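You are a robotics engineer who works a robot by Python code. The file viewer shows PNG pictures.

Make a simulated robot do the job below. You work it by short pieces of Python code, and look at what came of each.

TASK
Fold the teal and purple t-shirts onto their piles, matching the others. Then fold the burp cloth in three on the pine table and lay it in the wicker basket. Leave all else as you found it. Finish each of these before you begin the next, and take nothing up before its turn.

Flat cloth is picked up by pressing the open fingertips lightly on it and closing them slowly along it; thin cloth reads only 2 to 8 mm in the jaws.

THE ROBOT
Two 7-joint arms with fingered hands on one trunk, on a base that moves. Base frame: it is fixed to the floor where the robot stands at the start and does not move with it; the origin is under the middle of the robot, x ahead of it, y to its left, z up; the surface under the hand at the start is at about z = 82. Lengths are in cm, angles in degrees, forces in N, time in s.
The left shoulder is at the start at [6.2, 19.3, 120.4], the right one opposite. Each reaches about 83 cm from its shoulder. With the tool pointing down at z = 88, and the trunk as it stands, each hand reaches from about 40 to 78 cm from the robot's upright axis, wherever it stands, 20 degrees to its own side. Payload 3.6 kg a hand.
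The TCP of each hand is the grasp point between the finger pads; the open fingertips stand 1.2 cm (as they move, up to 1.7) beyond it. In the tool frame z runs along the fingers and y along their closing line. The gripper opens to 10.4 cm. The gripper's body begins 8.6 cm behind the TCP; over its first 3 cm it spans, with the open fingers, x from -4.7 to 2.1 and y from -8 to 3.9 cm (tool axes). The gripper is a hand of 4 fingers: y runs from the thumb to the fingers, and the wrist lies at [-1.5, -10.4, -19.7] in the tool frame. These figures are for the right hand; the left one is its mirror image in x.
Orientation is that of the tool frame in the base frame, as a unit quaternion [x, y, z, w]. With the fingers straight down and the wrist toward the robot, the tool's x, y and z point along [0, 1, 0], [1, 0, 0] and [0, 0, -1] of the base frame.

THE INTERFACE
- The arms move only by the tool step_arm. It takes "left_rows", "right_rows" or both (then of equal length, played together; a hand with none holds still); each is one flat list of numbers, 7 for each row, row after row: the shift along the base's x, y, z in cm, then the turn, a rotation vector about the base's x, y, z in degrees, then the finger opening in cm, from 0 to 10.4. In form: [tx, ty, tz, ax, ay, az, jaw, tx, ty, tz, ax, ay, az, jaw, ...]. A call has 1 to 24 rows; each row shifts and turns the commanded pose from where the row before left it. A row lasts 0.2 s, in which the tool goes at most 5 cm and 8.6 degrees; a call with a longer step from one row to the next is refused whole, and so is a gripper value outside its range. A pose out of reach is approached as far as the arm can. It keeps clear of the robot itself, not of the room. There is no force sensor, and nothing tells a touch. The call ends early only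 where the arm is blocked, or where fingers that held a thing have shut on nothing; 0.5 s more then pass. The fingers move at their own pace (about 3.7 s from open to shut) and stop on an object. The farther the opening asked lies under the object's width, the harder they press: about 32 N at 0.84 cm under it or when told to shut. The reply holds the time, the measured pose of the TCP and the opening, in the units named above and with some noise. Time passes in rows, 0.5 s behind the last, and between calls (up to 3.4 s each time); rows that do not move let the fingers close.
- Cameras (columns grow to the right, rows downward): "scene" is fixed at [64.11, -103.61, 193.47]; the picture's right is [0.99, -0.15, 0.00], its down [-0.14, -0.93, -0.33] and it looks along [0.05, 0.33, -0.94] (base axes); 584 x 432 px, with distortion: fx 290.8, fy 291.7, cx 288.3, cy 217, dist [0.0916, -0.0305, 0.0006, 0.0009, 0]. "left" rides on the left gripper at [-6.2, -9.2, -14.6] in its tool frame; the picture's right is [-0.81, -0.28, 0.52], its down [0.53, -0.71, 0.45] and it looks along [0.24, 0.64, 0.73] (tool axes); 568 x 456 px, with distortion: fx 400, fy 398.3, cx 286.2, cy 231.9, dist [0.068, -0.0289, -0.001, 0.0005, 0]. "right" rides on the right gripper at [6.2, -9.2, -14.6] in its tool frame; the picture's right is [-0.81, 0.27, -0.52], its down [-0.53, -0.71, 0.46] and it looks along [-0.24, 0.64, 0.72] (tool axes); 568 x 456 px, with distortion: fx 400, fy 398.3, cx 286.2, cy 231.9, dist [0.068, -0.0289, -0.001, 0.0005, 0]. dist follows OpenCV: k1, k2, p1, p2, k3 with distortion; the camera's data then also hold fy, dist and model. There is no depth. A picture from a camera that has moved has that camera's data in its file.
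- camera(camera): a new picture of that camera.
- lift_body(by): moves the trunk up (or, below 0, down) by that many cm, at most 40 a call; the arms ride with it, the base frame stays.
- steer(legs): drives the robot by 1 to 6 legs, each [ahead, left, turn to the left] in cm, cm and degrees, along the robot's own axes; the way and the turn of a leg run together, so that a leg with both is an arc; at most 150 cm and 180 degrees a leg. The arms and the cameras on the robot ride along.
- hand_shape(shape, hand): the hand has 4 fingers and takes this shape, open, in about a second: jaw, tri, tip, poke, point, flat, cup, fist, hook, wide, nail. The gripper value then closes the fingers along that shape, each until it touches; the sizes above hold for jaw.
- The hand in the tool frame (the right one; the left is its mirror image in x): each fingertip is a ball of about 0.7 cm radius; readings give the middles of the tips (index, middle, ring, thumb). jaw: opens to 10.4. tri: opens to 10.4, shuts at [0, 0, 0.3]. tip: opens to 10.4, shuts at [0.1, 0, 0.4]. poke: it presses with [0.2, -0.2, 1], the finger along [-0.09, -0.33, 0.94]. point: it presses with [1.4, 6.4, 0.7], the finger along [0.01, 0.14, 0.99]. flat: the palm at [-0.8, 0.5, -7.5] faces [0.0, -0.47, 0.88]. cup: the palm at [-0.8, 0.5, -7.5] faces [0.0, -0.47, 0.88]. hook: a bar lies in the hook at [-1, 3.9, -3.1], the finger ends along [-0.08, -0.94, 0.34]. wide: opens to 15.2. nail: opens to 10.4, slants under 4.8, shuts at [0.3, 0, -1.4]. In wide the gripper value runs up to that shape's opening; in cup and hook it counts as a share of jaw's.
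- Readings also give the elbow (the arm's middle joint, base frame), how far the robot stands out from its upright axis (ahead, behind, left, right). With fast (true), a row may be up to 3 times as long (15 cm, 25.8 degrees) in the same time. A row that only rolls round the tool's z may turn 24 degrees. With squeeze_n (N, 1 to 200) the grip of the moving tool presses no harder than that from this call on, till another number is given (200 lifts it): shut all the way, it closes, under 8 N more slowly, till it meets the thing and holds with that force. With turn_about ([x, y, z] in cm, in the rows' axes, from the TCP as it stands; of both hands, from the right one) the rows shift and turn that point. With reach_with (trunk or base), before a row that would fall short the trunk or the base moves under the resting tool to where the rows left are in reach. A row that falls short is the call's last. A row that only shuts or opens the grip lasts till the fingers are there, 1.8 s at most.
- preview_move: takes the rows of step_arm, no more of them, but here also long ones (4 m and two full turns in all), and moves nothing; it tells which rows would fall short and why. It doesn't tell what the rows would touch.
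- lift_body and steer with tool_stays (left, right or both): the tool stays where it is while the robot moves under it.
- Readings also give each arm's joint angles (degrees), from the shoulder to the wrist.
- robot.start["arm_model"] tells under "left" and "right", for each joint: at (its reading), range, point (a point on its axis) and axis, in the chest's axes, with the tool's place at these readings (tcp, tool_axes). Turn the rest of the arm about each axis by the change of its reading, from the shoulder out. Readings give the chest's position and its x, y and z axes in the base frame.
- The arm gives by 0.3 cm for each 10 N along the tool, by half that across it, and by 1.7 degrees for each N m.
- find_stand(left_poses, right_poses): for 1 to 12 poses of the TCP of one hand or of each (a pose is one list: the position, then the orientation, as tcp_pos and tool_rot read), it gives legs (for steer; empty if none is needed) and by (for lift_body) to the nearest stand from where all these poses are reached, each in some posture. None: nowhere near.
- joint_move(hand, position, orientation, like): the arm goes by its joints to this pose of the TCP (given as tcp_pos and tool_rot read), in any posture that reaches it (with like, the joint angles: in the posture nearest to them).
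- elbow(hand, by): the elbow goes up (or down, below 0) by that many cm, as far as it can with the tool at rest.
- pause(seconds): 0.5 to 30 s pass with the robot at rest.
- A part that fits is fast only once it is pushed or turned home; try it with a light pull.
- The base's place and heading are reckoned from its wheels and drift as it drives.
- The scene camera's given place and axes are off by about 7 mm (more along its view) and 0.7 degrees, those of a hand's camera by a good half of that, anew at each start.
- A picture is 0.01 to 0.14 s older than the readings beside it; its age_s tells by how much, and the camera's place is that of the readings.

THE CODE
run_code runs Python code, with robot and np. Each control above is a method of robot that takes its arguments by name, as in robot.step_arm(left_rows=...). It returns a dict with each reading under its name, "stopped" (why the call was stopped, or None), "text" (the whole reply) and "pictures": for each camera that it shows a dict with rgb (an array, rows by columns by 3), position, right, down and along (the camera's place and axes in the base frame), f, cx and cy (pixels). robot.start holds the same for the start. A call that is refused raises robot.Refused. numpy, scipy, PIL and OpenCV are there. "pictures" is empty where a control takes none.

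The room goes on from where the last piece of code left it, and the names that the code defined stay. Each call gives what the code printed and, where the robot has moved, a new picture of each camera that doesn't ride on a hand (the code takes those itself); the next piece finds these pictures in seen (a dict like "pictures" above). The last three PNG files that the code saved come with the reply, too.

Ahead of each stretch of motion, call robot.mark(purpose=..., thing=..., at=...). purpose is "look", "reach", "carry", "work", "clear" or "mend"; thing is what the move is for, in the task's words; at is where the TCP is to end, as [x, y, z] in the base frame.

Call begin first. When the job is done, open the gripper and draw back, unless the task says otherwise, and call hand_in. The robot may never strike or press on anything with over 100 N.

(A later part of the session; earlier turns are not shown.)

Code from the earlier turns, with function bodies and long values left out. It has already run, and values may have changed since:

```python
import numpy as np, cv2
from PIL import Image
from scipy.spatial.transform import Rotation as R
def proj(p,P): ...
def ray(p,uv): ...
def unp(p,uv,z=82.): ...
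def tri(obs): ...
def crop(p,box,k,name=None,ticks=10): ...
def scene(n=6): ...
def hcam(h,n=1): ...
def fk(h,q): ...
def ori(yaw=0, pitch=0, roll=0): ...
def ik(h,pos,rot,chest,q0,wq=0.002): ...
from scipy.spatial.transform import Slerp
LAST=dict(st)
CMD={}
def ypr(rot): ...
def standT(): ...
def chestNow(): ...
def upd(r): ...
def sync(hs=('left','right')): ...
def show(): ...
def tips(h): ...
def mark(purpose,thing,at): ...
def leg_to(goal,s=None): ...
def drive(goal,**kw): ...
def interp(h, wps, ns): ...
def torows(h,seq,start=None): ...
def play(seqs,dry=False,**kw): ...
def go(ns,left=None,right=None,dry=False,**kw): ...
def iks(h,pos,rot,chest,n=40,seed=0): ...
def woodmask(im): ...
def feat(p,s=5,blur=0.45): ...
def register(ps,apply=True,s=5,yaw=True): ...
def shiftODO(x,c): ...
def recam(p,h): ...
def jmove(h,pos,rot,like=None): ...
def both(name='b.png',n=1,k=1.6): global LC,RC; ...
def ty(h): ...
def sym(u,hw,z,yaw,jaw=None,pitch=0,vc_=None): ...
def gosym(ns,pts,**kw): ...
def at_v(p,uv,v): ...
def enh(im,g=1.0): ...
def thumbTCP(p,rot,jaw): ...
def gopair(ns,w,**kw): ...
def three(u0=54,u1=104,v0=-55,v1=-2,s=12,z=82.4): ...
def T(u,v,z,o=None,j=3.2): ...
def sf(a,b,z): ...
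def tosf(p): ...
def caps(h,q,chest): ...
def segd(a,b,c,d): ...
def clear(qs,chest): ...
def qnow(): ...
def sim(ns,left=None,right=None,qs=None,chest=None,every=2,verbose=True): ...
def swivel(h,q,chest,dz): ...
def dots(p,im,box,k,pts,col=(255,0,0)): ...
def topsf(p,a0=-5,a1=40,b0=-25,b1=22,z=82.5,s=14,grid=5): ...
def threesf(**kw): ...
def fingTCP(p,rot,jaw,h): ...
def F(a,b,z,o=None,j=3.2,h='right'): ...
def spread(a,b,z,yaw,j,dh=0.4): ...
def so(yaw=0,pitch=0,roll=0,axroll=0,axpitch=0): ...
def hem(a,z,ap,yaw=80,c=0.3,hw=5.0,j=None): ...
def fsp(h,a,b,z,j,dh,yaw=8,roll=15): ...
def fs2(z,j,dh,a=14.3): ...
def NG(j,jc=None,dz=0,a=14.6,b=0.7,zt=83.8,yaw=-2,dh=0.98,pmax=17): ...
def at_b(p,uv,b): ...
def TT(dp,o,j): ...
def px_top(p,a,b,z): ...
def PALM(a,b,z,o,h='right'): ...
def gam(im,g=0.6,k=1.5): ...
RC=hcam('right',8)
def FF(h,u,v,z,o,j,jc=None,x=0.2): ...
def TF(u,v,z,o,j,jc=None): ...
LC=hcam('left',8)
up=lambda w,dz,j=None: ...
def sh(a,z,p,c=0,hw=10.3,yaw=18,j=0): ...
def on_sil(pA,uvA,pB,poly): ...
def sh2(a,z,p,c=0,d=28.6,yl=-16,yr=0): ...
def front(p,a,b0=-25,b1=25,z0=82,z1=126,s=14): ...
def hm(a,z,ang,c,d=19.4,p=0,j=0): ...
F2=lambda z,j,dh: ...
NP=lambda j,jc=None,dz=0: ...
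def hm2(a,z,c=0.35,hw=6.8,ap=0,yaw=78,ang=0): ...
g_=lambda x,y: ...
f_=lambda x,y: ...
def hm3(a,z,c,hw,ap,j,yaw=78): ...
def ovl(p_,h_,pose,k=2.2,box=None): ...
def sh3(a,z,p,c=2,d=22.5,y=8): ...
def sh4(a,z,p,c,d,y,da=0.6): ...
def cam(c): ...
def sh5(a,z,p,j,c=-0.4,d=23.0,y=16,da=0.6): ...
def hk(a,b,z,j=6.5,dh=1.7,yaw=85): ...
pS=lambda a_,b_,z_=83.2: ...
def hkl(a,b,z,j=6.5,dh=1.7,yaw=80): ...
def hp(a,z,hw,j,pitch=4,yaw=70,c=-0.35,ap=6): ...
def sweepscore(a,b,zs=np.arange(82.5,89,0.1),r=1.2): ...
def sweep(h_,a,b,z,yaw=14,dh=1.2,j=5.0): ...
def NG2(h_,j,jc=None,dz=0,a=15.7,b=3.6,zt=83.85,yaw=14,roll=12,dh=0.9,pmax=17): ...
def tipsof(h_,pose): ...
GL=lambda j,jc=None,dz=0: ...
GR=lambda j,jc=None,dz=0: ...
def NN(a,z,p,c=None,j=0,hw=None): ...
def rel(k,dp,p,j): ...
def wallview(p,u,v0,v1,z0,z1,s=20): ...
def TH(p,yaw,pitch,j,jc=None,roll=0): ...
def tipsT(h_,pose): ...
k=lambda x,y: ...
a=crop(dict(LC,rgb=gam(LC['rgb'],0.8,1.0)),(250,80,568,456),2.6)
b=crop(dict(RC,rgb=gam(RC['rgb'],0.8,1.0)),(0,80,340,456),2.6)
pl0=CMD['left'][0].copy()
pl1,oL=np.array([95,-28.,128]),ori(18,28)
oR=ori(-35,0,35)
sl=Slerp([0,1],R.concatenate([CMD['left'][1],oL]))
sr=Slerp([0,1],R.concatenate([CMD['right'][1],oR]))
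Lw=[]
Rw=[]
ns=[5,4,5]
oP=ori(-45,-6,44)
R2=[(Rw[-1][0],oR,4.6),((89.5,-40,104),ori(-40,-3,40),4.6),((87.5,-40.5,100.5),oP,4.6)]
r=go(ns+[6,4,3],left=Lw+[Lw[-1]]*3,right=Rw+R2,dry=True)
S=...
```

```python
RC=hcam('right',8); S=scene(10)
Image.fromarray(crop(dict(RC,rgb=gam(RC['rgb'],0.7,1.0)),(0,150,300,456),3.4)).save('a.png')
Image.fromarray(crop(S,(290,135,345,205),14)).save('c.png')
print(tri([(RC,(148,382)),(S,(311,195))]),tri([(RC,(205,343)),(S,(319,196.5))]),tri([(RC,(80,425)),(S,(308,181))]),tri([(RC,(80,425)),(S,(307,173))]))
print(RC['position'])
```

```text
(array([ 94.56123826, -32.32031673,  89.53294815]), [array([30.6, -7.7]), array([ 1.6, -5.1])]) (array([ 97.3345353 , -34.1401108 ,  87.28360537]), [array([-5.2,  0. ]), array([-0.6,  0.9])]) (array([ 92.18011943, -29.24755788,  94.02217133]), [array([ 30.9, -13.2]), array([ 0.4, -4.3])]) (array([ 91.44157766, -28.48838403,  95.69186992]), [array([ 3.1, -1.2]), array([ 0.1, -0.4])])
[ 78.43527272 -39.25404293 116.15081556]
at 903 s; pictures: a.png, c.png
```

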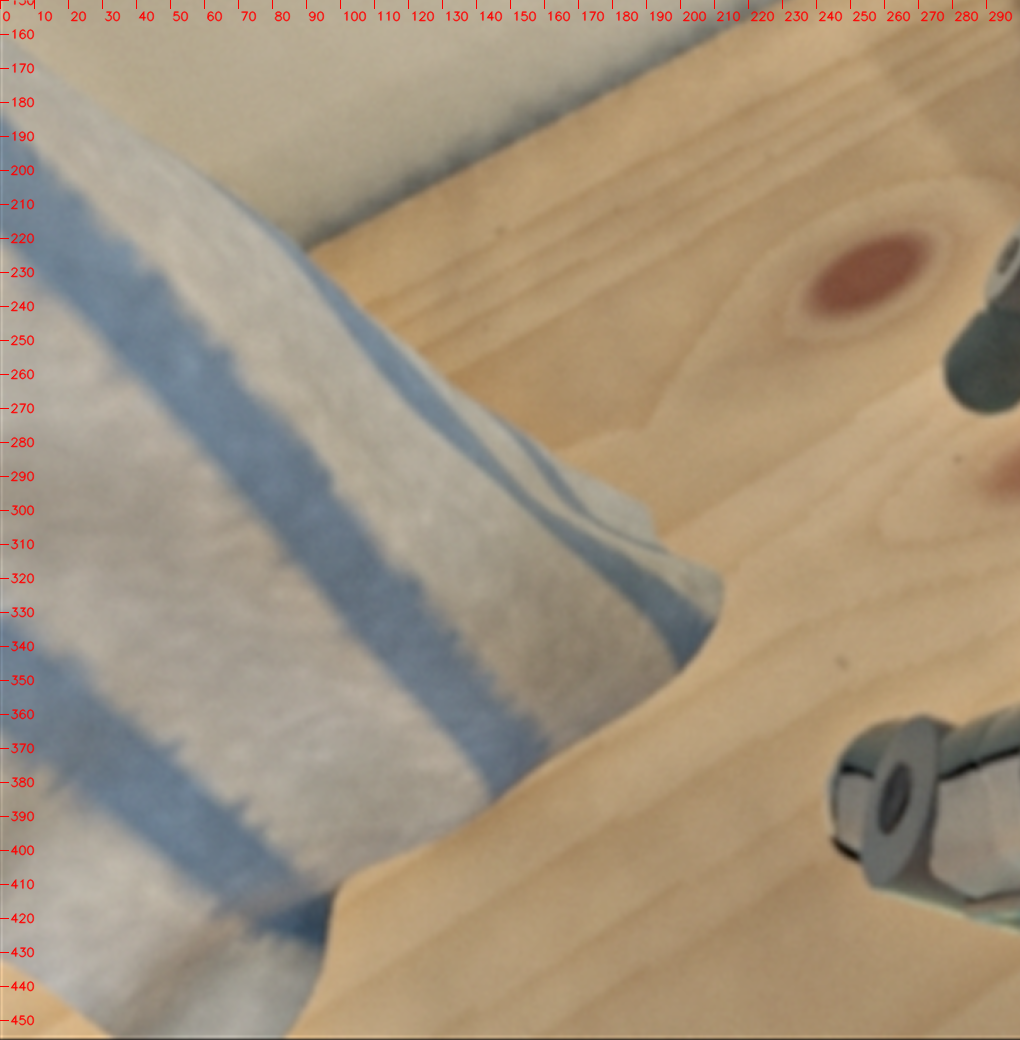

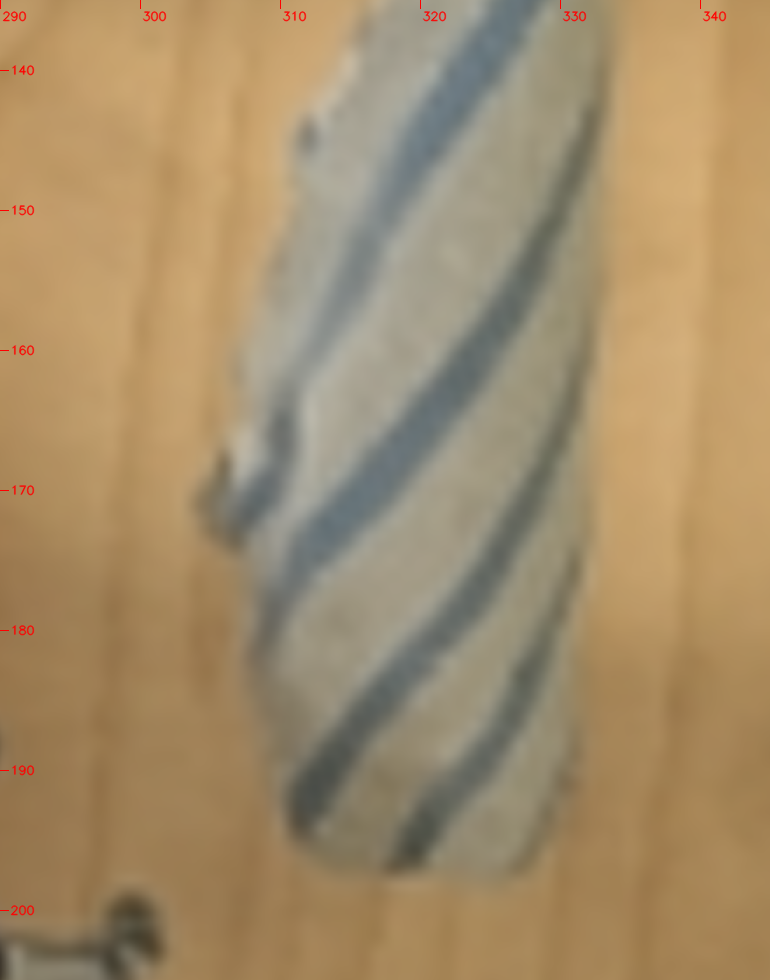

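```python
q0=qnow(); ch=chestNow()
for (u,v) in [(95,-28),(95,-20),(90,-24),(98,-24)]:
  for psi in (50,70,90):
    best=[]
    for pit,rl in [(28,0),(10,0),(45,0),(28,-20),(28,20),(10,-25),(0,-40),(45,-20)]:
        ql,el,elb=ik('left',(u,v,128),ori(psi,pit,rl),ch,q0['left'])
        best.append('%d/%d:%.1f'%(pit,rl,el)+('%s'%np.round(ql).astype(int).tolist() if el<0.05 else ''))
    print((u,v,psi),' '.join(best))
for (u,v) in [(92,-31),(92,-23)]:
  for phi in (-20,-10,0,10,20,30):
    qr,er,elb=ik('right',(u,v,97.5),ori(phi-90,-10,46),ch,q0['right']); print((u,v,phi),round(er,1),np.round(qr).astype(int).tolist(),np.round(elb))
```

```text
(95, -28, 50) 28/0:0.0[152, -3, -104, 71, 68, -115, 103] 10/0:0.0[149, 0, -94, 60, 74, -115, 96] 45/0:0.0[156, -8, -115, 78, 65, -115, 110] 28/-20:0.0[144, 10, -90, 93, 52, -115, 116] 28/20:0.0[152, -22, -126, 39, 83, -115, 79] 10/-25:0.0[136, 14, -74, 90, 55, -115, 115] 0/-40:0.0[124, 19, -60, 100, 48, -113, 123] 45/-20:0.0[150, 7, -104, 98, 47, -115, 121]
(95, -28, 70) 28/0:0.0[155, -22, -131, 40, 92, -115, 101] 10/0:0.0[154, -17, -122, 34, 98, -115, 99] 45/0:1.0 28/-20:0.0[155, -4, -110, 73, 73, -115, 127] 28/20:4.5 10/-25:0.0[149, 5, -94, 76, 72, -115, 133] 0/-40:0.0[140, 14, -81, 91, 61, -115, 146] 45/-20:0.0[158, -11, -121, 76, 71, -115, 128]
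(95, -28, 90) 28/0:4.5 10/0:2.9 45/0:6.4 28/-20:0.3 28/20:9.3 10/-25:0.0[157, -9, -115, 55, 92, -115, 140] 0/-40:0.0[152, 3, -100, 76, 78, -115, 162] 45/-20:2.1
(95, -20, 50) 28/0:0.0[153, 12, -104, 85, 65, -115, 103] 10/0:0.0[149, 14, -94, 74, 72, -115, 95] 45/0:0.0[157, 7, -116, 93, 60, -115, 112] 28/-20:0.0[141, 24, -87, 103, 48, -115, 111] 28/20:0.0[156, -4, -121, 63, 79, -115, 88] 10/-25:0.0[132, 27, -70, 99, 53, -115, 109] 0/-40:0.0[123, 33, -58, 106, 52, -109, 118] 45/-20:0.0[148, 22, -102, 110, 40, -115, 117]
(95, -20, 70) 28/0:0.0[158, -4, -124, 64, 85, -115, 109] 10/0:0.0[156, 2, -114, 57, 90, -115, 105] 45/0:0.0[160, -11, -134, 69, 82, -115, 113] 28/-20:0.0[156, 10, -109, 88, 69, -115, 128] 28/20:1.5 10/-25:0.0[149, 19, -93, 88, 69, -115, 130] 0/-40:0.0[137, 27, -78, 100, 59, -115, 141] 45/-20:0.0[160, 3, -121, 92, 66, -115, 131]
(95, -20, 90) 28/0:1.8 10/0:0.7 45/0:3.4 28/-20:0.0[160, -7, -129, 66, 90, -115, 132] 28/20:7.1 10/-25:0.0[157, 6, -112, 72, 87, -115, 142] 0/-40:0.0[152, 17, -99, 88, 75, -115, 160] 45/-20:0.0[161, -15, -140, 67, 88, -115, 129]
(90, -24, 50) 28/0:0.0[161, 6, -108, 90, 79, -115, 113] 10/0:0.0[156, 11, -99, 82, 85, -115, 106] 45/0:0.0[166, -1, -118, 97, 75, -115, 120] 28/-20:0.0[153, 19, -95, 108, 63, -115, 125] 28/20:0.0[165, -9, -125, 70, 93, -115, 95] 10/-25:0.0[143, 25, -79, 105, 67, -115, 123] 0/-40:0.0[128, 30, -61, 114, 58, -115, 130] 45/-20:0.0[160, 13, -109, 114, 58, -115, 131]
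(90, -24, 70) 28/0:0.0[166, -9, -126, 71, 99, -115, 116] 10/0:0.0[163, -1, -117, 66, 102, -115, 115] 45/0:0.0[168, -18, -135, 74, 95, -115, 119] 28/-20:0.0[164, 4, -112, 92, 82, -115, 137] 28/20:1.7 10/-25:0.0[156, 15, -98, 94, 82, -115, 141] 0/-40:0.0[147, 24, -85, 106, 72, -115, 154] 45/-20:0.0[168, -5, -123, 96, 79, -115, 138]
(90, -24, 90) 28/0:1.9 10/0:0.3 45/0:3.7 28/-20:0.0[168, -12, -131, 72, 103, -115, 138] 28/20:7.1 10/-25:0.0[164, 2, -114, 79, 98, -115, 151] 0/-40:0.0[159, 12, -102, 94, 87, -115, 170] 45/-20:0.0[169, -22, -141, 73, 101, -115, 133]
(98, -24, 50) 28/0:0.0[147, 3, -99, 70, 58, -115, 97] 10/0:0.0[144, 3, -88, 58, 63, -115, 89] 45/0:0.0[151, 0, -112, 78, 54, -115, 105] 28/-20:0.0[136, 16, -83, 92, 41, -115, 106] 28/20:0.0[147, -15, -116, 38, 68, -115, 75] 10/-25:0.0[131, 18, -69, 88, 47, -114, 106] 0/-40:0.0[124, 25, -61, 97, 48, -107, 117] 45/-20:0.0[141, 14, -97, 99, 33, -115, 111]
(98, -24, 70) 28/0:0.0[150, -15, -123, 39, 79, -115, 98] 10/0:0.0[148, -13, -113, 28, 82, -115, 92] 45/0:0.0[151, -20, -134, 47, 76, -115, 102] 28/-20:0.0[150, 2, -106, 73, 63, -115, 122] 28/20:3.5 10/-25:0.0[144, 10, -90, 75, 63, -115, 125] 0/-40:0.0[134, 18, -75, 90, 52, -115, 137] 45/-20:0.0[153, -4, -118, 77, 61, -115, 124]
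(98, -24, 90) 28/0:3.6 10/0:2.8 45/0:4.7 28/-20:0.0[152, -17, -131, 42, 87, -115, 121] 28/20:8.8 10/-25:0.0[152, -4, -111, 54, 82, -115, 135] 0/-40:0.0[147, 8, -96, 75, 70, -115, 155] 45/-20:0.3
(92, -31, -20) 1.5 [54, -23, -34, 87, -59, -115, 138] [ 60. -36.  97.]
(92, -31, -10) 0.0 [53, -21, -36, 92, -55, -115, 130] [ 60. -37.  97.]
(92, -31, 0) 3.7 [88, 14, -77, 103, 18, -115, 172] [ 72. -54. 107.]
(92, -31, 10) 1.2 [91, 16, -82, 108, 21, -115, 172] [ 73. -55. 109.]
(92, -31, 20) 0.0 [95, 20, -86, 113, 24, -110, 171] [ 73. -57. 111.]
(92, -31, 30) 0.0 [96, 26, -87, 117, 23, -100, 164] [ 72. -60. 111.]
(92, -23, -20) 4.2 [60, -23, -45, 77, -46, -115, 152] [ 62. -35.  99.]
(92, -23, -10) 2.0 [59, -23, -45, 81, -46, -115, 144] [ 62. -35.  99.]
(92, -23, 0) 3.8 [89, -2, -78, 85, 15, -115, 172] [ 72. -45. 107.]
(92, -23, 10) 1.5 [92, 2, -82, 94, 20, -115, 172] [ 73. -47. 109.]
(92, -23, 20) 0.0 [96, 5, -87, 100, 23, -111, 172] [ 74. -49. 110.]
(92, -23, 30) 0.0 [96, 11, -88, 106, 23, -104, 166] [ 74. -53. 111.]
at 903 s; pictures: none, as the robot has not moved
```

```python
Lw=[((96,-24,128),ori(78,12,-25),0)]; oP=ori(-58,-3,46); Rw=[((86,-32,99.5),oP,4.6)]
sim([14],left=Lw,right=Rw,every=3); r=go([14],left=Lw,right=Rw,dry=True)
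if 'every row is in reach' in r['text']:
    mark('reach','burp cloth',(93,-27,97.5)); go([14],left=Lw,right=Rw)
    robot.pause(seconds=1.0)
    S=scene(6); both('b.png',4); Image.fromarray(crop(S,(265,80,375,225),7)).save('c.png')
```

```text
1:15.6 thumb-cam e0.0 low102palm | 4:16.2 thumb-cam e0.0 low102palm | 7:16.2 fore-cam e0.0 low102palm | 10:16.5 fore-cam e0.0 low102palm | 13:17.2 fore-cam e0.0 low101palm
{'left': [152, 6, -102, 74, 75, -115, 135], 'right': [97, 26, -90, 130, 20, -114, 166]}
left rows 14 max step 0.29 4.1
right rows 14 max step 0.62 1.0
every row is in reach
left fingertips at the last pose, as now bent (base frame): [[85.9, -50.8, 128.2], [84.6, -50.1, 127.6], [83.1, -49.4, 127.0], [84.8, -51.4, 128.0]]
right fingertips at the last pose, as now bent (base frame): [[74.6, -58.7, 99.5], [73.4, -58.9, 98.2], [72.0, -59.2, 97.2], [72.5, -52.9, 99.3]]
left [ 95.97 -24.11 128.  ] [ 77.9  11.9 -24.9] jaw 0.36 err [-0.03 -0.11  0.  ] q [151, 6, -101, 74, 74, -116, 134] elb [ 70. -11. 139.]
right [ 86.13 -32.08  99.46] [-58.   -3.   46.2] jaw 4.39 err [ 0.13 -0.08 -0.04] q [97, 26, -90, 130, 20, -114, 166] elb [ 72. -61. 112.]
stand [ 37.9 -30.5   0.3] chest [ 42.4 -30.4 121.3] t 906.6
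at 910 s; pictures: scene, b.png, c.png
```

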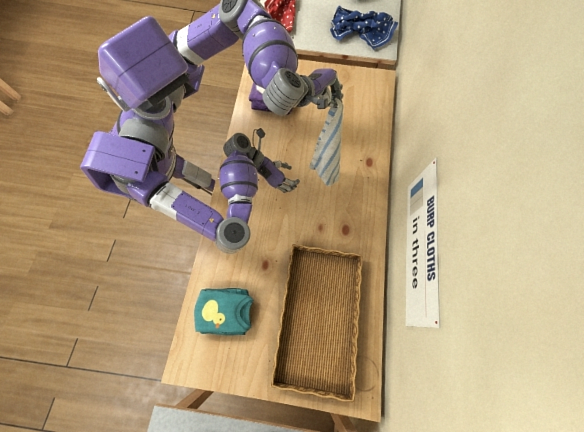

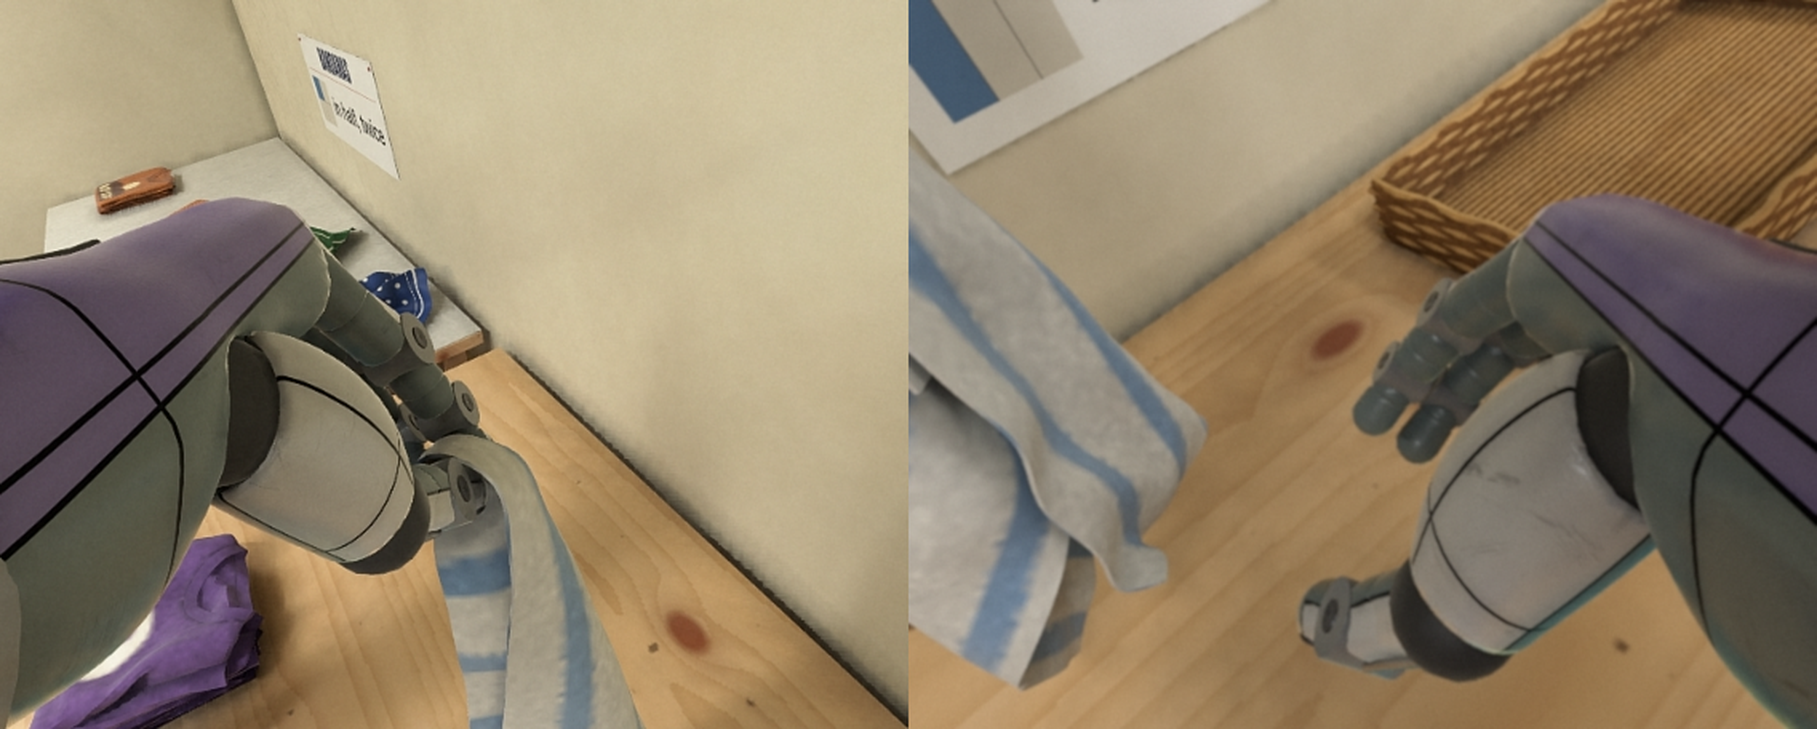

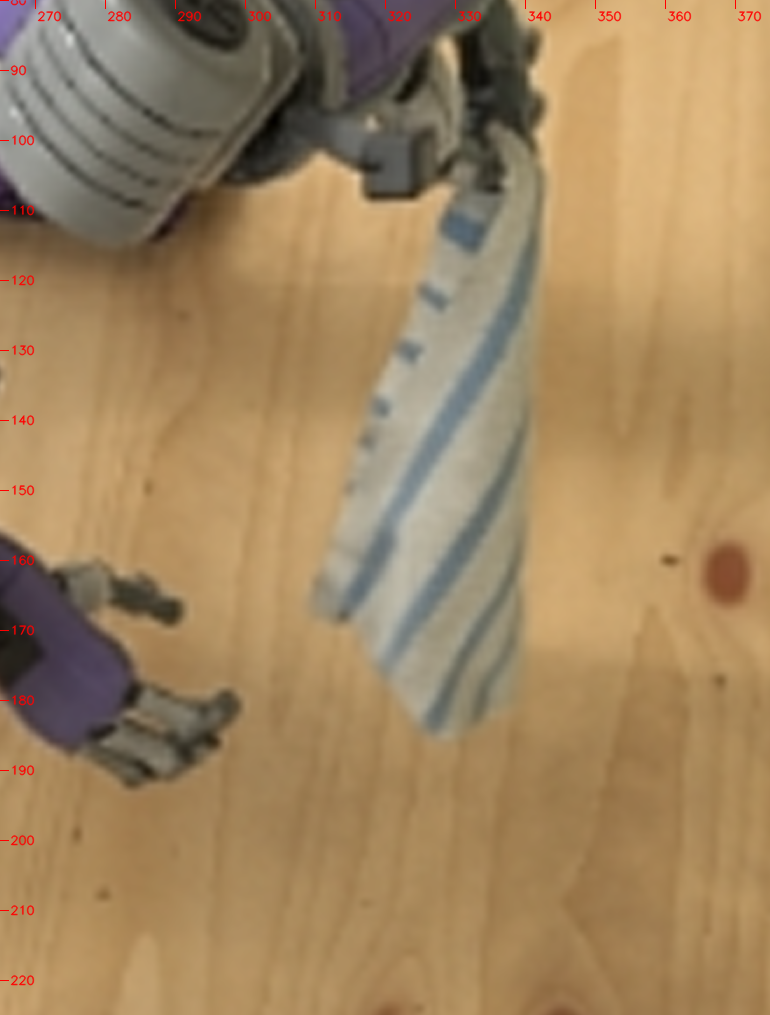

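```python
RC1=RC
print('corner',tri([(RC,(131,369)),(S,(309.5,167))]))
print('stripe1',tri([(RC,(156,343)),(S,(314,168.5))]))
print('stripe2',tri([(RC,(168,297)),(S,(320,176))]))
print(np.round(LAST['left_fingertips'],2), RC['position'])
Image.fromarray(crop(dict(RC,rgb=gam(RC['rgb'],0.7,1.0)),(0,180,300,456),3.6)).save('a.png')
```

```text
corner (array([ 92.28051188, -25.42974604,  95.93689675]), [array([13.5, -2.3]), array([ 0.9, -1.6])])
stripe1 (array([ 93.73303099, -26.37453964,  95.33576548]), [array([-3.2,  0.3]), array([-0.3,  0.4])])
stripe2 (array([ 96.45082215, -28.69160422,  94.82078269]), [array([-0.,  0.]), array([-0.,  0.])])
[[-0.75  0.79  0.4 ]
 [ 1.04  0.82  0.14]
 [ 2.68  0.4   0.  ]
 [-0.09 -0.1   0.04]] [ 76.66489238 -28.33737673 114.55459266]
at 910 s; pictures: a.png
```

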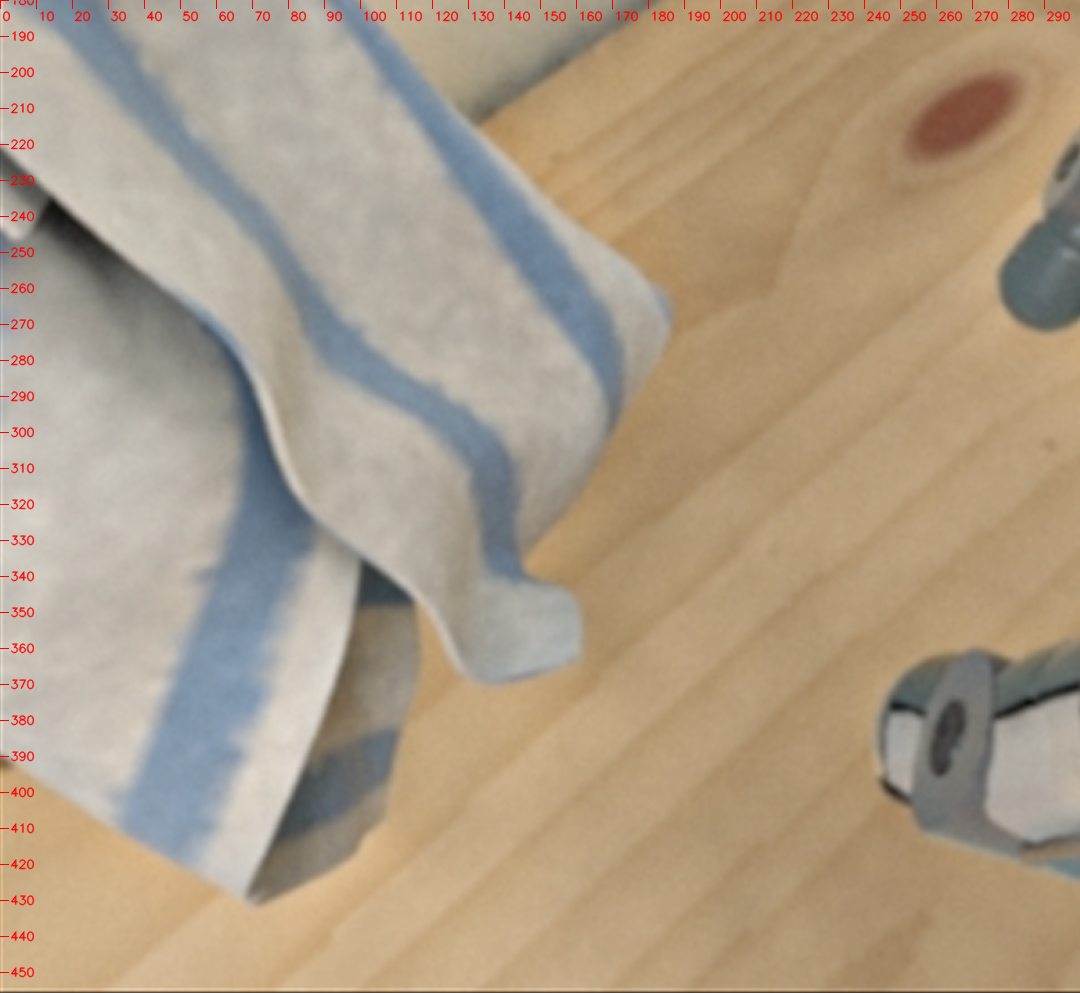

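```python
print('corner',tri([(RC,(161,363)),(S,(309.5,167))]))
print('stripe1',tri([(RC,(144,340)),(S,(314,168.5))]))
q0=qnow()
for phi in (0,10,20):
  for pit,rl in [(-3,46),(10,46),(20,46),(10,35),(10,58),(25,55)]:
    o=ori(phi-90,pit,rl); qr,er,elb=ik('right',(93,-26.5,97.3),o,ch,q0['right']); qr2,er2,_=ik('right',(90,-27.3,97.5),o,ch,q0['right'])
    print((phi,pit,rl),round(er,1),round(er2,1),np.round(qr).astype(int).tolist(),np.round(elb),np.round(o.apply([0,0,1]),2),np.round(o.apply([0,1,0]),2))
```

```text
corner (array([ 92.00652194, -26.09107977,  95.66315035]), [array([-1.6,  0.2]), array([-0.1,  0.2])])
stripe1 (array([ 93.85903935, -26.27630258,  95.77389603]), [array([ 2.7, -0.3]), array([ 0.2, -0.3])])
(0, -3, 46) 3.9 5.8 [96, 2, -86, 86, 24, -115, 172] [ 74. -47. 111.] [ 0.72  0.04 -0.69] [-0.   -1.   -0.05]
(0, 10, 46) 4.1 6.2 [109, -11, -106, 69, 44, -115, 172] [ 74. -41. 117.] [ 0.72 -0.12 -0.68] [ 0.   -0.98  0.17]
(0, 20, 46) 3.2 5.3 [113, -21, -121, 59, 56, -115, 172] [ 72. -36. 118.] [ 0.72 -0.24 -0.65] [ 0.   -0.94  0.34]
(0, 10, 35) 1.8 3.9 [114, -13, -108, 66, 58, -115, 172] [ 74. -40. 119.] [ 0.57 -0.14 -0.81] [ 0.   -0.98  0.17]
(0, 10, 58) 0.0 0.0 [61, -13, -59, 81, -53, -115, 138] [ 63. -40.  97.] [ 0.85 -0.09 -0.52] [ 0.   -0.98  0.17]
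(0, 25, 55) 4.5 6.8 [110, -23, -125, 57, 47, -115, 172] [ 72. -35. 117.] [ 0.82 -0.24 -0.52] [ 0.   -0.91  0.42]
(10, -3, 46) 1.6 3.3 [97, 5, -89, 95, 23, -115, 172] [ 74. -49. 111.] [ 0.7   0.16 -0.69] [ 0.17 -0.98 -0.05]
(10, 10, 46) 2.5 4.4 [106, -1, -102, 88, 32, -115, 172] [ 75. -46. 115.] [ 0.73  0.01 -0.68] [ 0.17 -0.97  0.17]
(10, 20, 46) 2.6 4.7 [112, -9, -114, 80, 41, -115, 172] [ 75. -42. 118.] [ 0.75 -0.11 -0.65] [ 0.16 -0.93  0.34]
(10, 10, 35) 0.7 2.6 [112, -5, -105, 82, 49, -115, 172] [ 75. -44. 118.] [ 0.59 -0.04 -0.81] [ 0.17 -0.97  0.17]
(10, 10, 58) 3.2 0.0 [94, 4, -98, 93, 6, -115, 172] [ 74. -49. 109.] [ 0.85  0.06 -0.52] [ 0.17 -0.97  0.17]
(10, 25, 55) 4.0 6.0 [109, -7, -116, 83, 29, -115, 172] [ 75. -43. 116.] [ 0.85 -0.1  -0.52] [ 0.16 -0.89  0.42]
(20, -3, 46) 0.0 0.8 [96, 9, -89, 102, 20, -113, 168] [ 74. -51. 110.] [ 0.66  0.28 -0.69] [ 0.34 -0.94 -0.05]
(20, 10, 46) 0.3 2.1 [105, 3, -103, 97, 26, -115, 172] [ 75. -48. 115.] [ 0.72  0.13 -0.68] [ 0.34 -0.93  0.17]
(20, 20, 46) 1.1 3.0 [111, -2, -113, 93, 31, -115, 172] [ 75. -46. 117.] [ 0.76  0.02 -0.65] [ 0.32 -0.88  0.34]
(20, 10, 35) 0.0 0.8 [109, 1, -102, 92, 38, -115, 166] [ 75. -47. 117.] [ 0.59  0.06 -0.81] [ 0.34 -0.93  0.17]
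(20, 10, 58) 0.8 2.5 [96, 7, -101, 101, 5, -115, 172] [ 74. -50. 110.] [ 0.83  0.2  -0.52] [ 0.34 -0.93  0.17]
(20, 25, 55) 2.1 4.0 [107, 0, -115, 95, 17, -115, 172] [ 75. -47. 115.] [ 0.85  0.05 -0.52] [ 0.31 -0.85  0.42]
at 910 s; pictures: none, as the robot has not moved
```

```python
print(unp(RC,(70,430),95).round(1),unp(RC,(70,430),99).round(1))
phi=27; oG=ori(phi-90,-3,42); hd=np.array([np.cos(np.radians(phi)),np.sin(np.radians(phi)),0])
g=np.array([93.5,-25.9,97.4])
Rw=[(g-hd*3.4+[0,0,0.2],oG,4.4)]
sim([5,3],right=Rw+[(g,oG,4.4)]); r=go([5,3],right=Rw+[(g,oG,4.4)],dry=True)
if 'every row is in reach' in r['text']:
    mark('reach','burp cloth',g); go([5],right=Rw)
    both('b.png',4); Image.fromarray(ovl(RC,'right',(g,oG,4.4),k=3.5,box=(30,180,368,456))).save('a.png')
```

```text
[[ 93.1 -20.7  95. ]] [[ 89.7 -22.3  99. ]]
1:17.4 fore-cam e0.0 low100palm | 3:16.4 fing-cam e0.0 low100palm | 5:15.0 fing-cam e0.0 low100palm | 7:13.9 fing-cam e0.0 low100palm
{'left': [151, 6, -101, 74, 74, -116, 134], 'right': [98, 11, -88, 103, 24, -108, 161]}
right rows 8 max step 1.5 1.2
every row is in reach
right fingertips at the last pose, as now bent (base frame): [[83.3, -55.2, 97.3], [82.0, -55.4, 96.2], [80.6, -55.6, 95.3], [81.7, -49.3, 97.2]]
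left [ 95.96 -24.13 128.  ] [ 77.9  12.2 -24.9] jaw 0.36 err [-0.04 -0.13  0.  ] q [151, 6, -101, 74, 74, -116, 134] elb [ 70. -11. 139.]
right [ 90.58 -27.59  97.55] [-63.   -2.9  42. ] jaw 4.42 err [ 0.1  -0.15 -0.05] q [97, 14, -89, 111, 24, -112, 164] elb [ 74. -54. 111.]
stand [ 37.9 -30.5   0.3] chest [ 42.4 -30.4 121.3] t 911.0
at 912 s; pictures: scene, b.png, a.png
```

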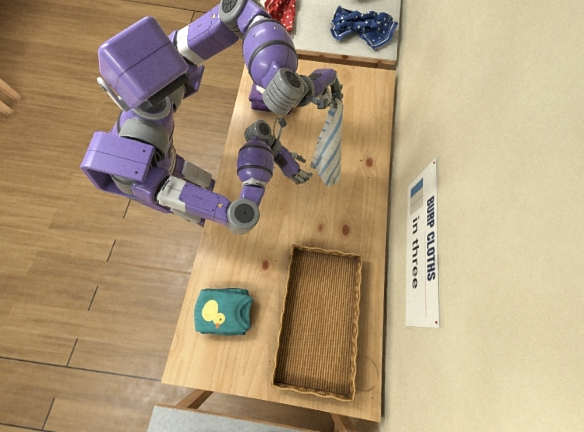

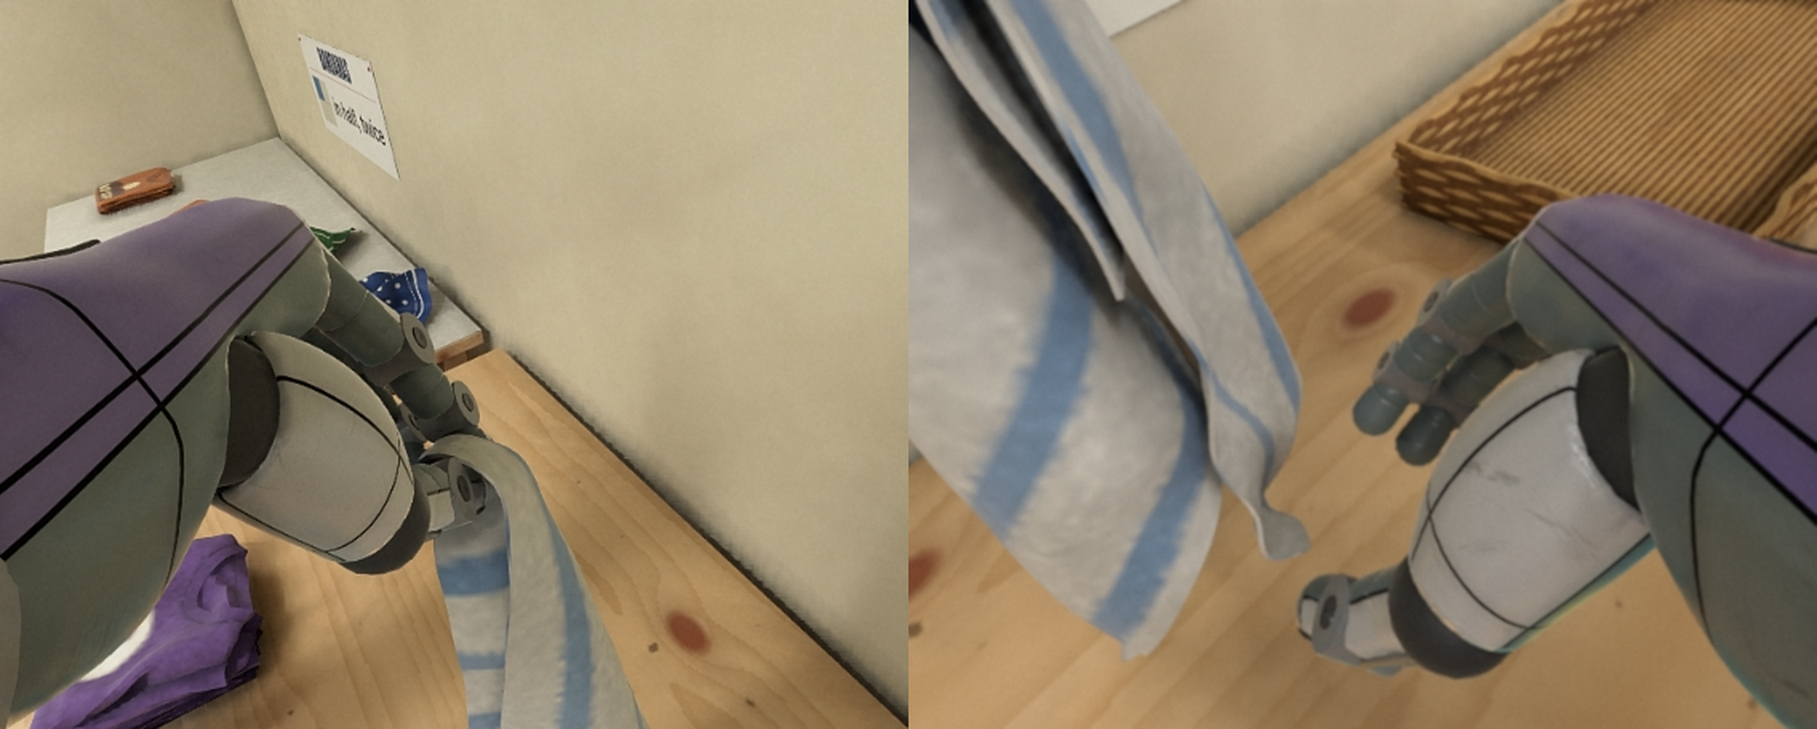

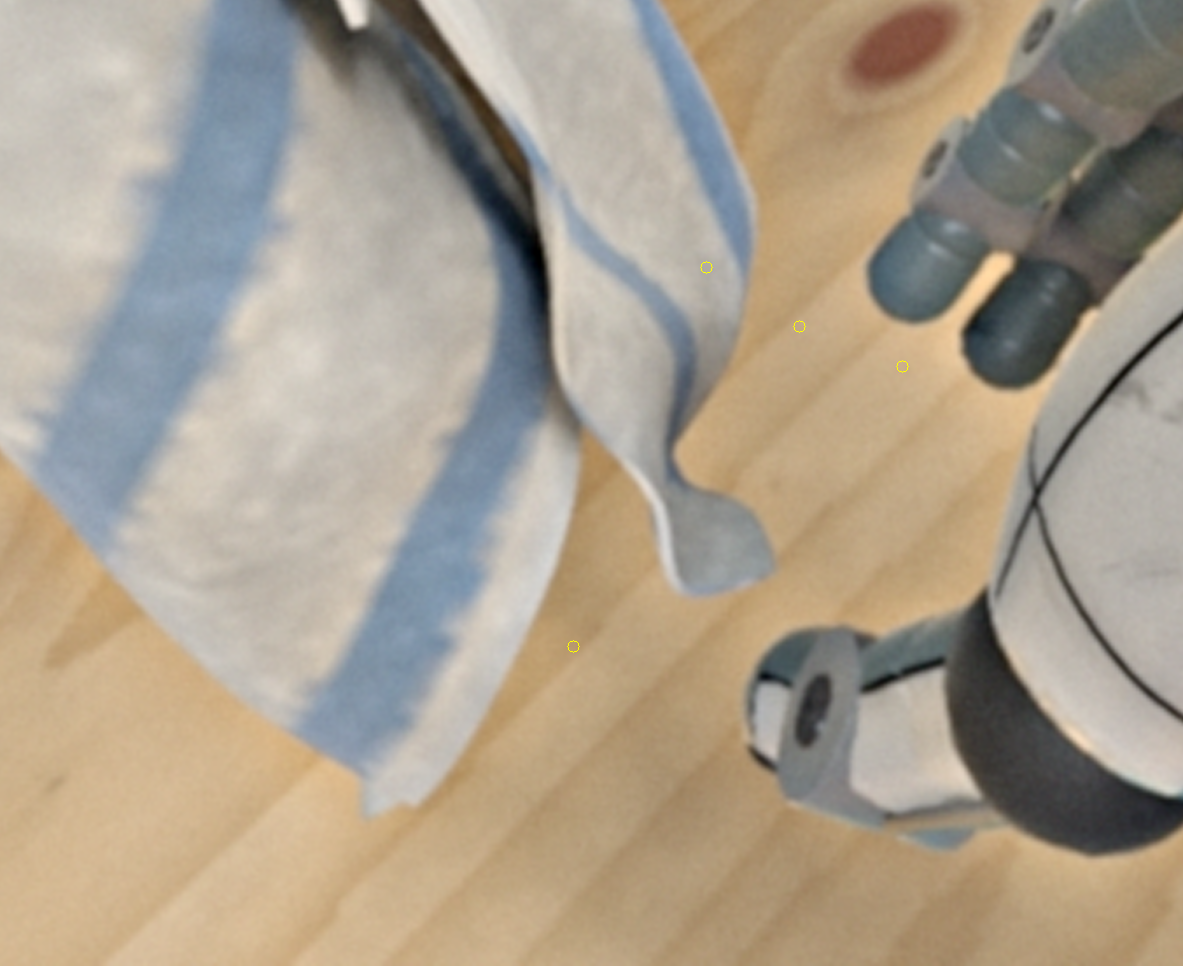

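```python
k=lambda x,y:(30+x/3.5,180+y/3.5)
print('corner',tri([(RC1,(161,363)),(RC,k(774,570))]))
print('kink',tri([(RC1,(131,369)),(RC,k(682,592))]))
print('stripe1',tri([(RC1,(144,340)),(RC,k(674,465))]))
print('edge2',tri([(RC1,(115,345)),(RC,k(645,480))]))
print('edge3',tri([(RC1,(83,319)),(RC,k(560,380))]))
print('stripe2',tri([(RC1,(168,297)),(RC,k(742,290))]))
print('fold',tri([(RC1,(68,430)),(RC,k(418,803))]))
print('FLc',tri([(RC1,(7,246)),(RC,k(355,27))]))
print(tips('right').round(1), tipsT('right',(g,oG,4.4)))
```

```text
corner (array([ 92.60616906, -26.00947743,  94.72499039]), [array([0.1, 1.6]), array([-0.3, -1.8])])
kink (array([ 92.74715832, -24.76958489,  95.88259113]), [array([0. , 1.5]), array([-0.2, -1.7])])
stripe1 (array([ 94.84367555, -26.08760227,  94.94205647]), [array([-0.2, -1.4]), array([0.4, 1.5])])
edge2 (array([ 93.0060238 , -25.16124594,  97.9390253 ]), [array([0. , 0.2]), array([-0. , -0.2])])
edge3 (array([ 93.3111132 , -25.02710794, 100.28294953]), [array([0.3, 1.9]), array([-0.5, -2.2])])
stripe2 (array([ 95.84637065, -28.74558442,  95.62911721]), [array([-0.7, -2.4]), array([0.9, 2.7])])
fold (array([ 93.92168811, -20.48352482,  94.45137359]), [array([ 0. , -4.8]), array([0.6, 5.4])])
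FLc (array([ 93.78113263, -25.26747081, 105.33315938]), [array([0.2, 0.4]), array([-0.2, -0.5])])
[[ 92.6 -30.   97.6]
 [ 91.3 -30.4  96.4]
 [ 90.  -31.1  95.5]
 [ 89.4 -24.8  97.4]] [[95.4, -28.2, 97.4], [94.3, -28.7, 96.3], [93.0, -29.4, 95.4], [92.4, -23.2, 97.3]]
at 912 s; pictures: none, as the robot has not moved
```

```python
oG=ori(21-90,0,41); g=np.array([94.2,-25.75,97.1])
r=go([3,9,2],right=[(g,oG,4.2),(g,oG,0),(g,oG,0)],dry=True)
if 'every row is in reach' in r['text']:
    mark('reach','burp cloth',g)
    go([3,9,2],right=[(g,oG,4.2),(g,oG,0),(g,oG,0)],squeeze_n=20)
    both('b.png',4); print(np.round(LAST['right_fingertips'],2),np.round(LAST['left_fingertips'],2))
```

```text
right rows 14 max step 1.83 2.3
every row is in reach
right fingertips at the last pose, as now bent (base frame): [[83.7, -55.4, 97.2], [82.4, -55.4, 96.1], [80.9, -55.6, 95.2], [82.8, -49.5, 96.8]]
left [ 95.97 -24.1  127.98] [ 77.8  12.1 -24.8] jaw 0.36 err [-0.03 -0.1  -0.02] q [151, 6, -101, 74, 74, -116, 134] elb [ 70. -11. 139.]
right [ 94.26 -25.87  97.08] [-69.1   0.1  41. ] jaw 0.55 err [ 0.06 -0.12 -0.02] q [98, 6, -89, 96, 23, -112, 162] elb [ 74. -50. 111.]
stand [ 37.9 -30.5   0.3] chest [ 42.4 -30.4 121.3] t 915.2
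[[ 0.82  0.96  0.37]
 [-1.13  0.59  0.19]
 [-2.8   0.5   0.02]
 [ 0.22 -0.23 -0.03]] [[-0.75  0.79  0.4 ]
 [ 1.04  0.82  0.14]
 [ 2.68  0.4   0.  ]
 [-0.09 -0.1   0.04]]
at 916 s; pictures: scene, b.png
```

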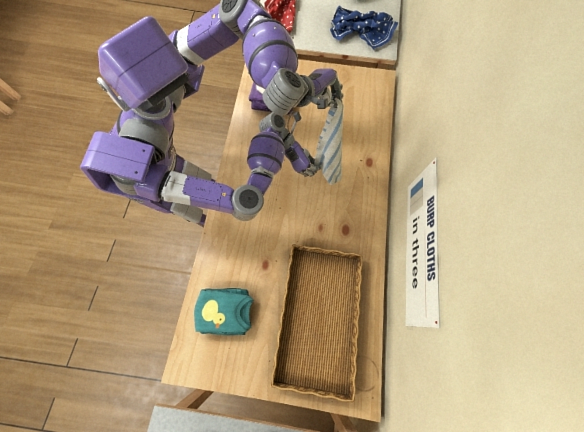

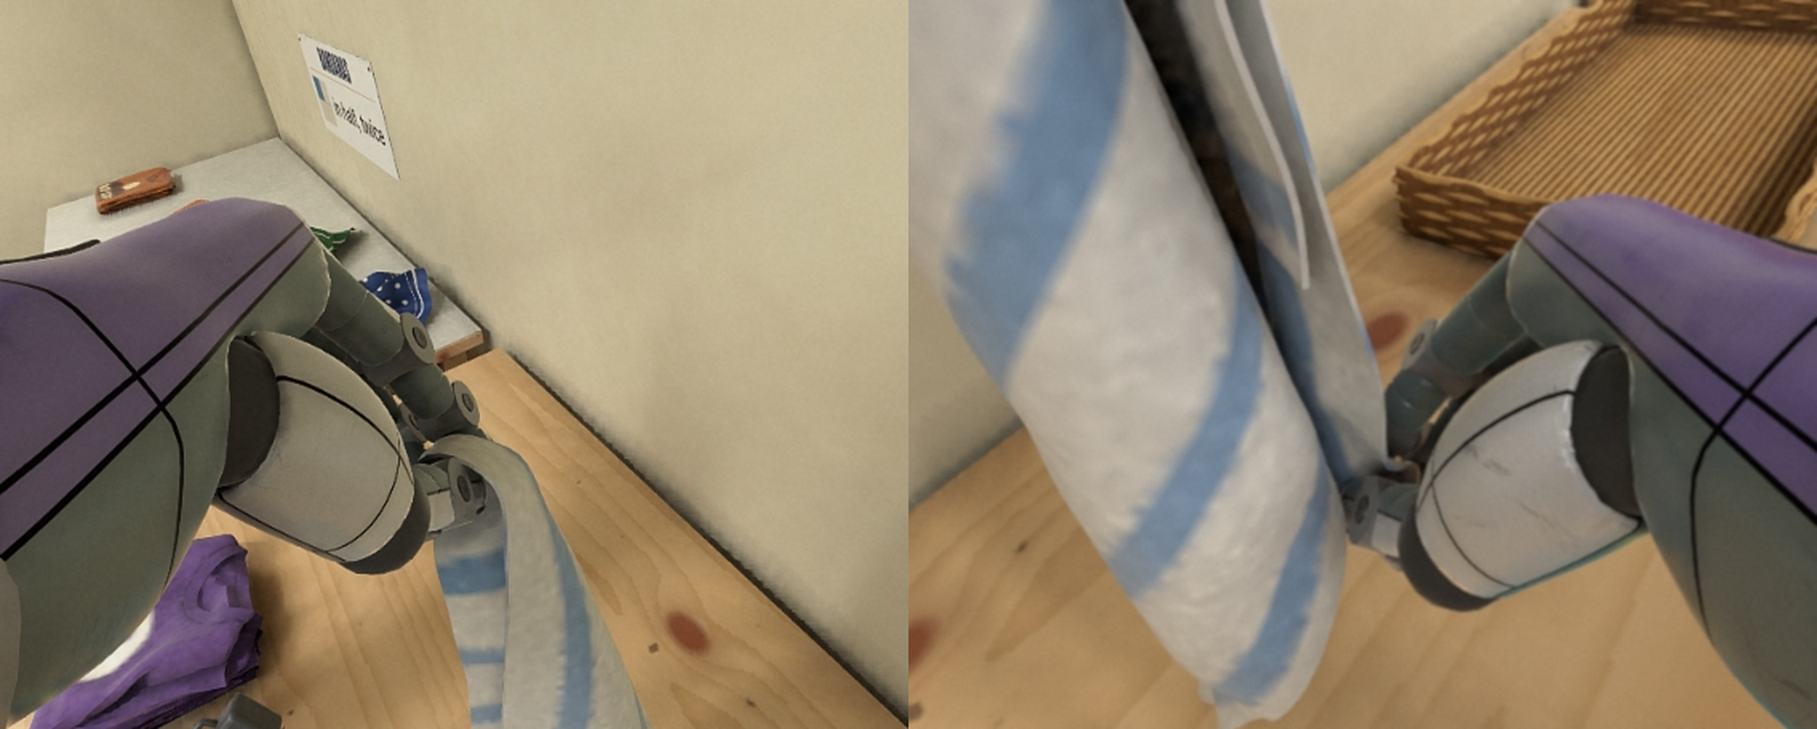

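```python
pl0=CMD['left'][0].copy(); pl1=np.array([92,-14.5,120]); oL=ori(-5,10); oR=ori(5,10)
sl=Slerp([0,1],R.concatenate([CMD['left'][1],oL])); sr=Slerp([0,1],R.concatenate([CMD['right'][1],oR]))
Lw=[];Rw=[]
for t in (0.25,0.5,0.75,1.0):
    th=np.radians(3+87*t); d=30.4; pl=pl0+(pl1-pl0)*t
    Lw.append((pl,sl(t),0)); Rw.append((pl+[-1.8*(1-t),-d*np.sin(th),-d*np.cos(th)],sr(t),0))
ns=[6,4,4,6]
sim(ns,left=Lw,right=Rw,every=3); r=go(ns,left=Lw,right=Rw,dry=True)
if 'every row is in reach' in r['text']:
    mark('work','burp cloth',Rw[-1][0]); go(ns,left=Lw,right=Rw)
    S=scene(4); both('b.png',4); Image.fromarray(crop(S,(265,80,375,225),7)).save('c.png')
    print(np.round(LAST['right_fingertips'],2),np.round(LAST['left_fingertips'],2))
```

```text
1:13.7 fing-cam e0.0 low100palm | 4:12.8 thumb-cam e0.0 low101palm | 7:12.8 thumb-cam e0.0 low104palm | 10:14.2 thumb-cam e0.0 low109palm | 13:12.7 cam-cam e0.0 low115upper | 16:13.1 cam-cam e0.0 low115upper | 19:15.5 cam-cam e0.0 low115upper
{'left': [148, 51, -99, 112, 76, -72, 59], 'right': [134, 50, -81, 113, 71, -83, 58]}
left rows 20 max step 0.86 5.1
right rows 20 max step 2.36 5.0
every row is in reach
left fingertips at the last pose, as now bent (base frame): [[84.4, -42.1, 119.8], [85.0, -40.4, 119.9], [85.3, -38.7, 120.1], [83.8, -41.1, 120.0]]
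right fingertips at the last pose, as now bent (base frame): [[76.0, -69.8, 119.7], [75.2, -71.3, 119.9], [74.7, -72.9, 120.0], [74.8, -69.9, 119.9]]
left [ 91.96 -14.58 119.97] [-4.8  9.9 -0. ] jaw 0.21 err [-0.04 -0.08 -0.03] q [149, 51, -100, 112, 77, -72, 60] elb [ 62.  11. 132.]
right [ 92.02 -45.05 120.01] [ 5.2 10.  -0.1] jaw 0.36 err [ 0.02 -0.15  0.01] q [137, 51, -84, 112, 72, -80, 59] elb [ 65. -72. 129.]
stand [ 37.9 -30.5   0.3] chest [ 42.4 -30.4 121.3] t 920.2
[[ 0.72  0.89  0.35]
 [-1.11  0.49  0.17]
 [-2.78  0.4  -0.03]
 [ 0.13 -0.07 -0.02]] [[-0.71  0.9   0.39]
 [ 1.07  0.88  0.26]
 [ 2.68  0.4   0.  ]
 [ 0.13  0.11  0.06]]
at 923 s; pictures: scene, b.png, c.png
```

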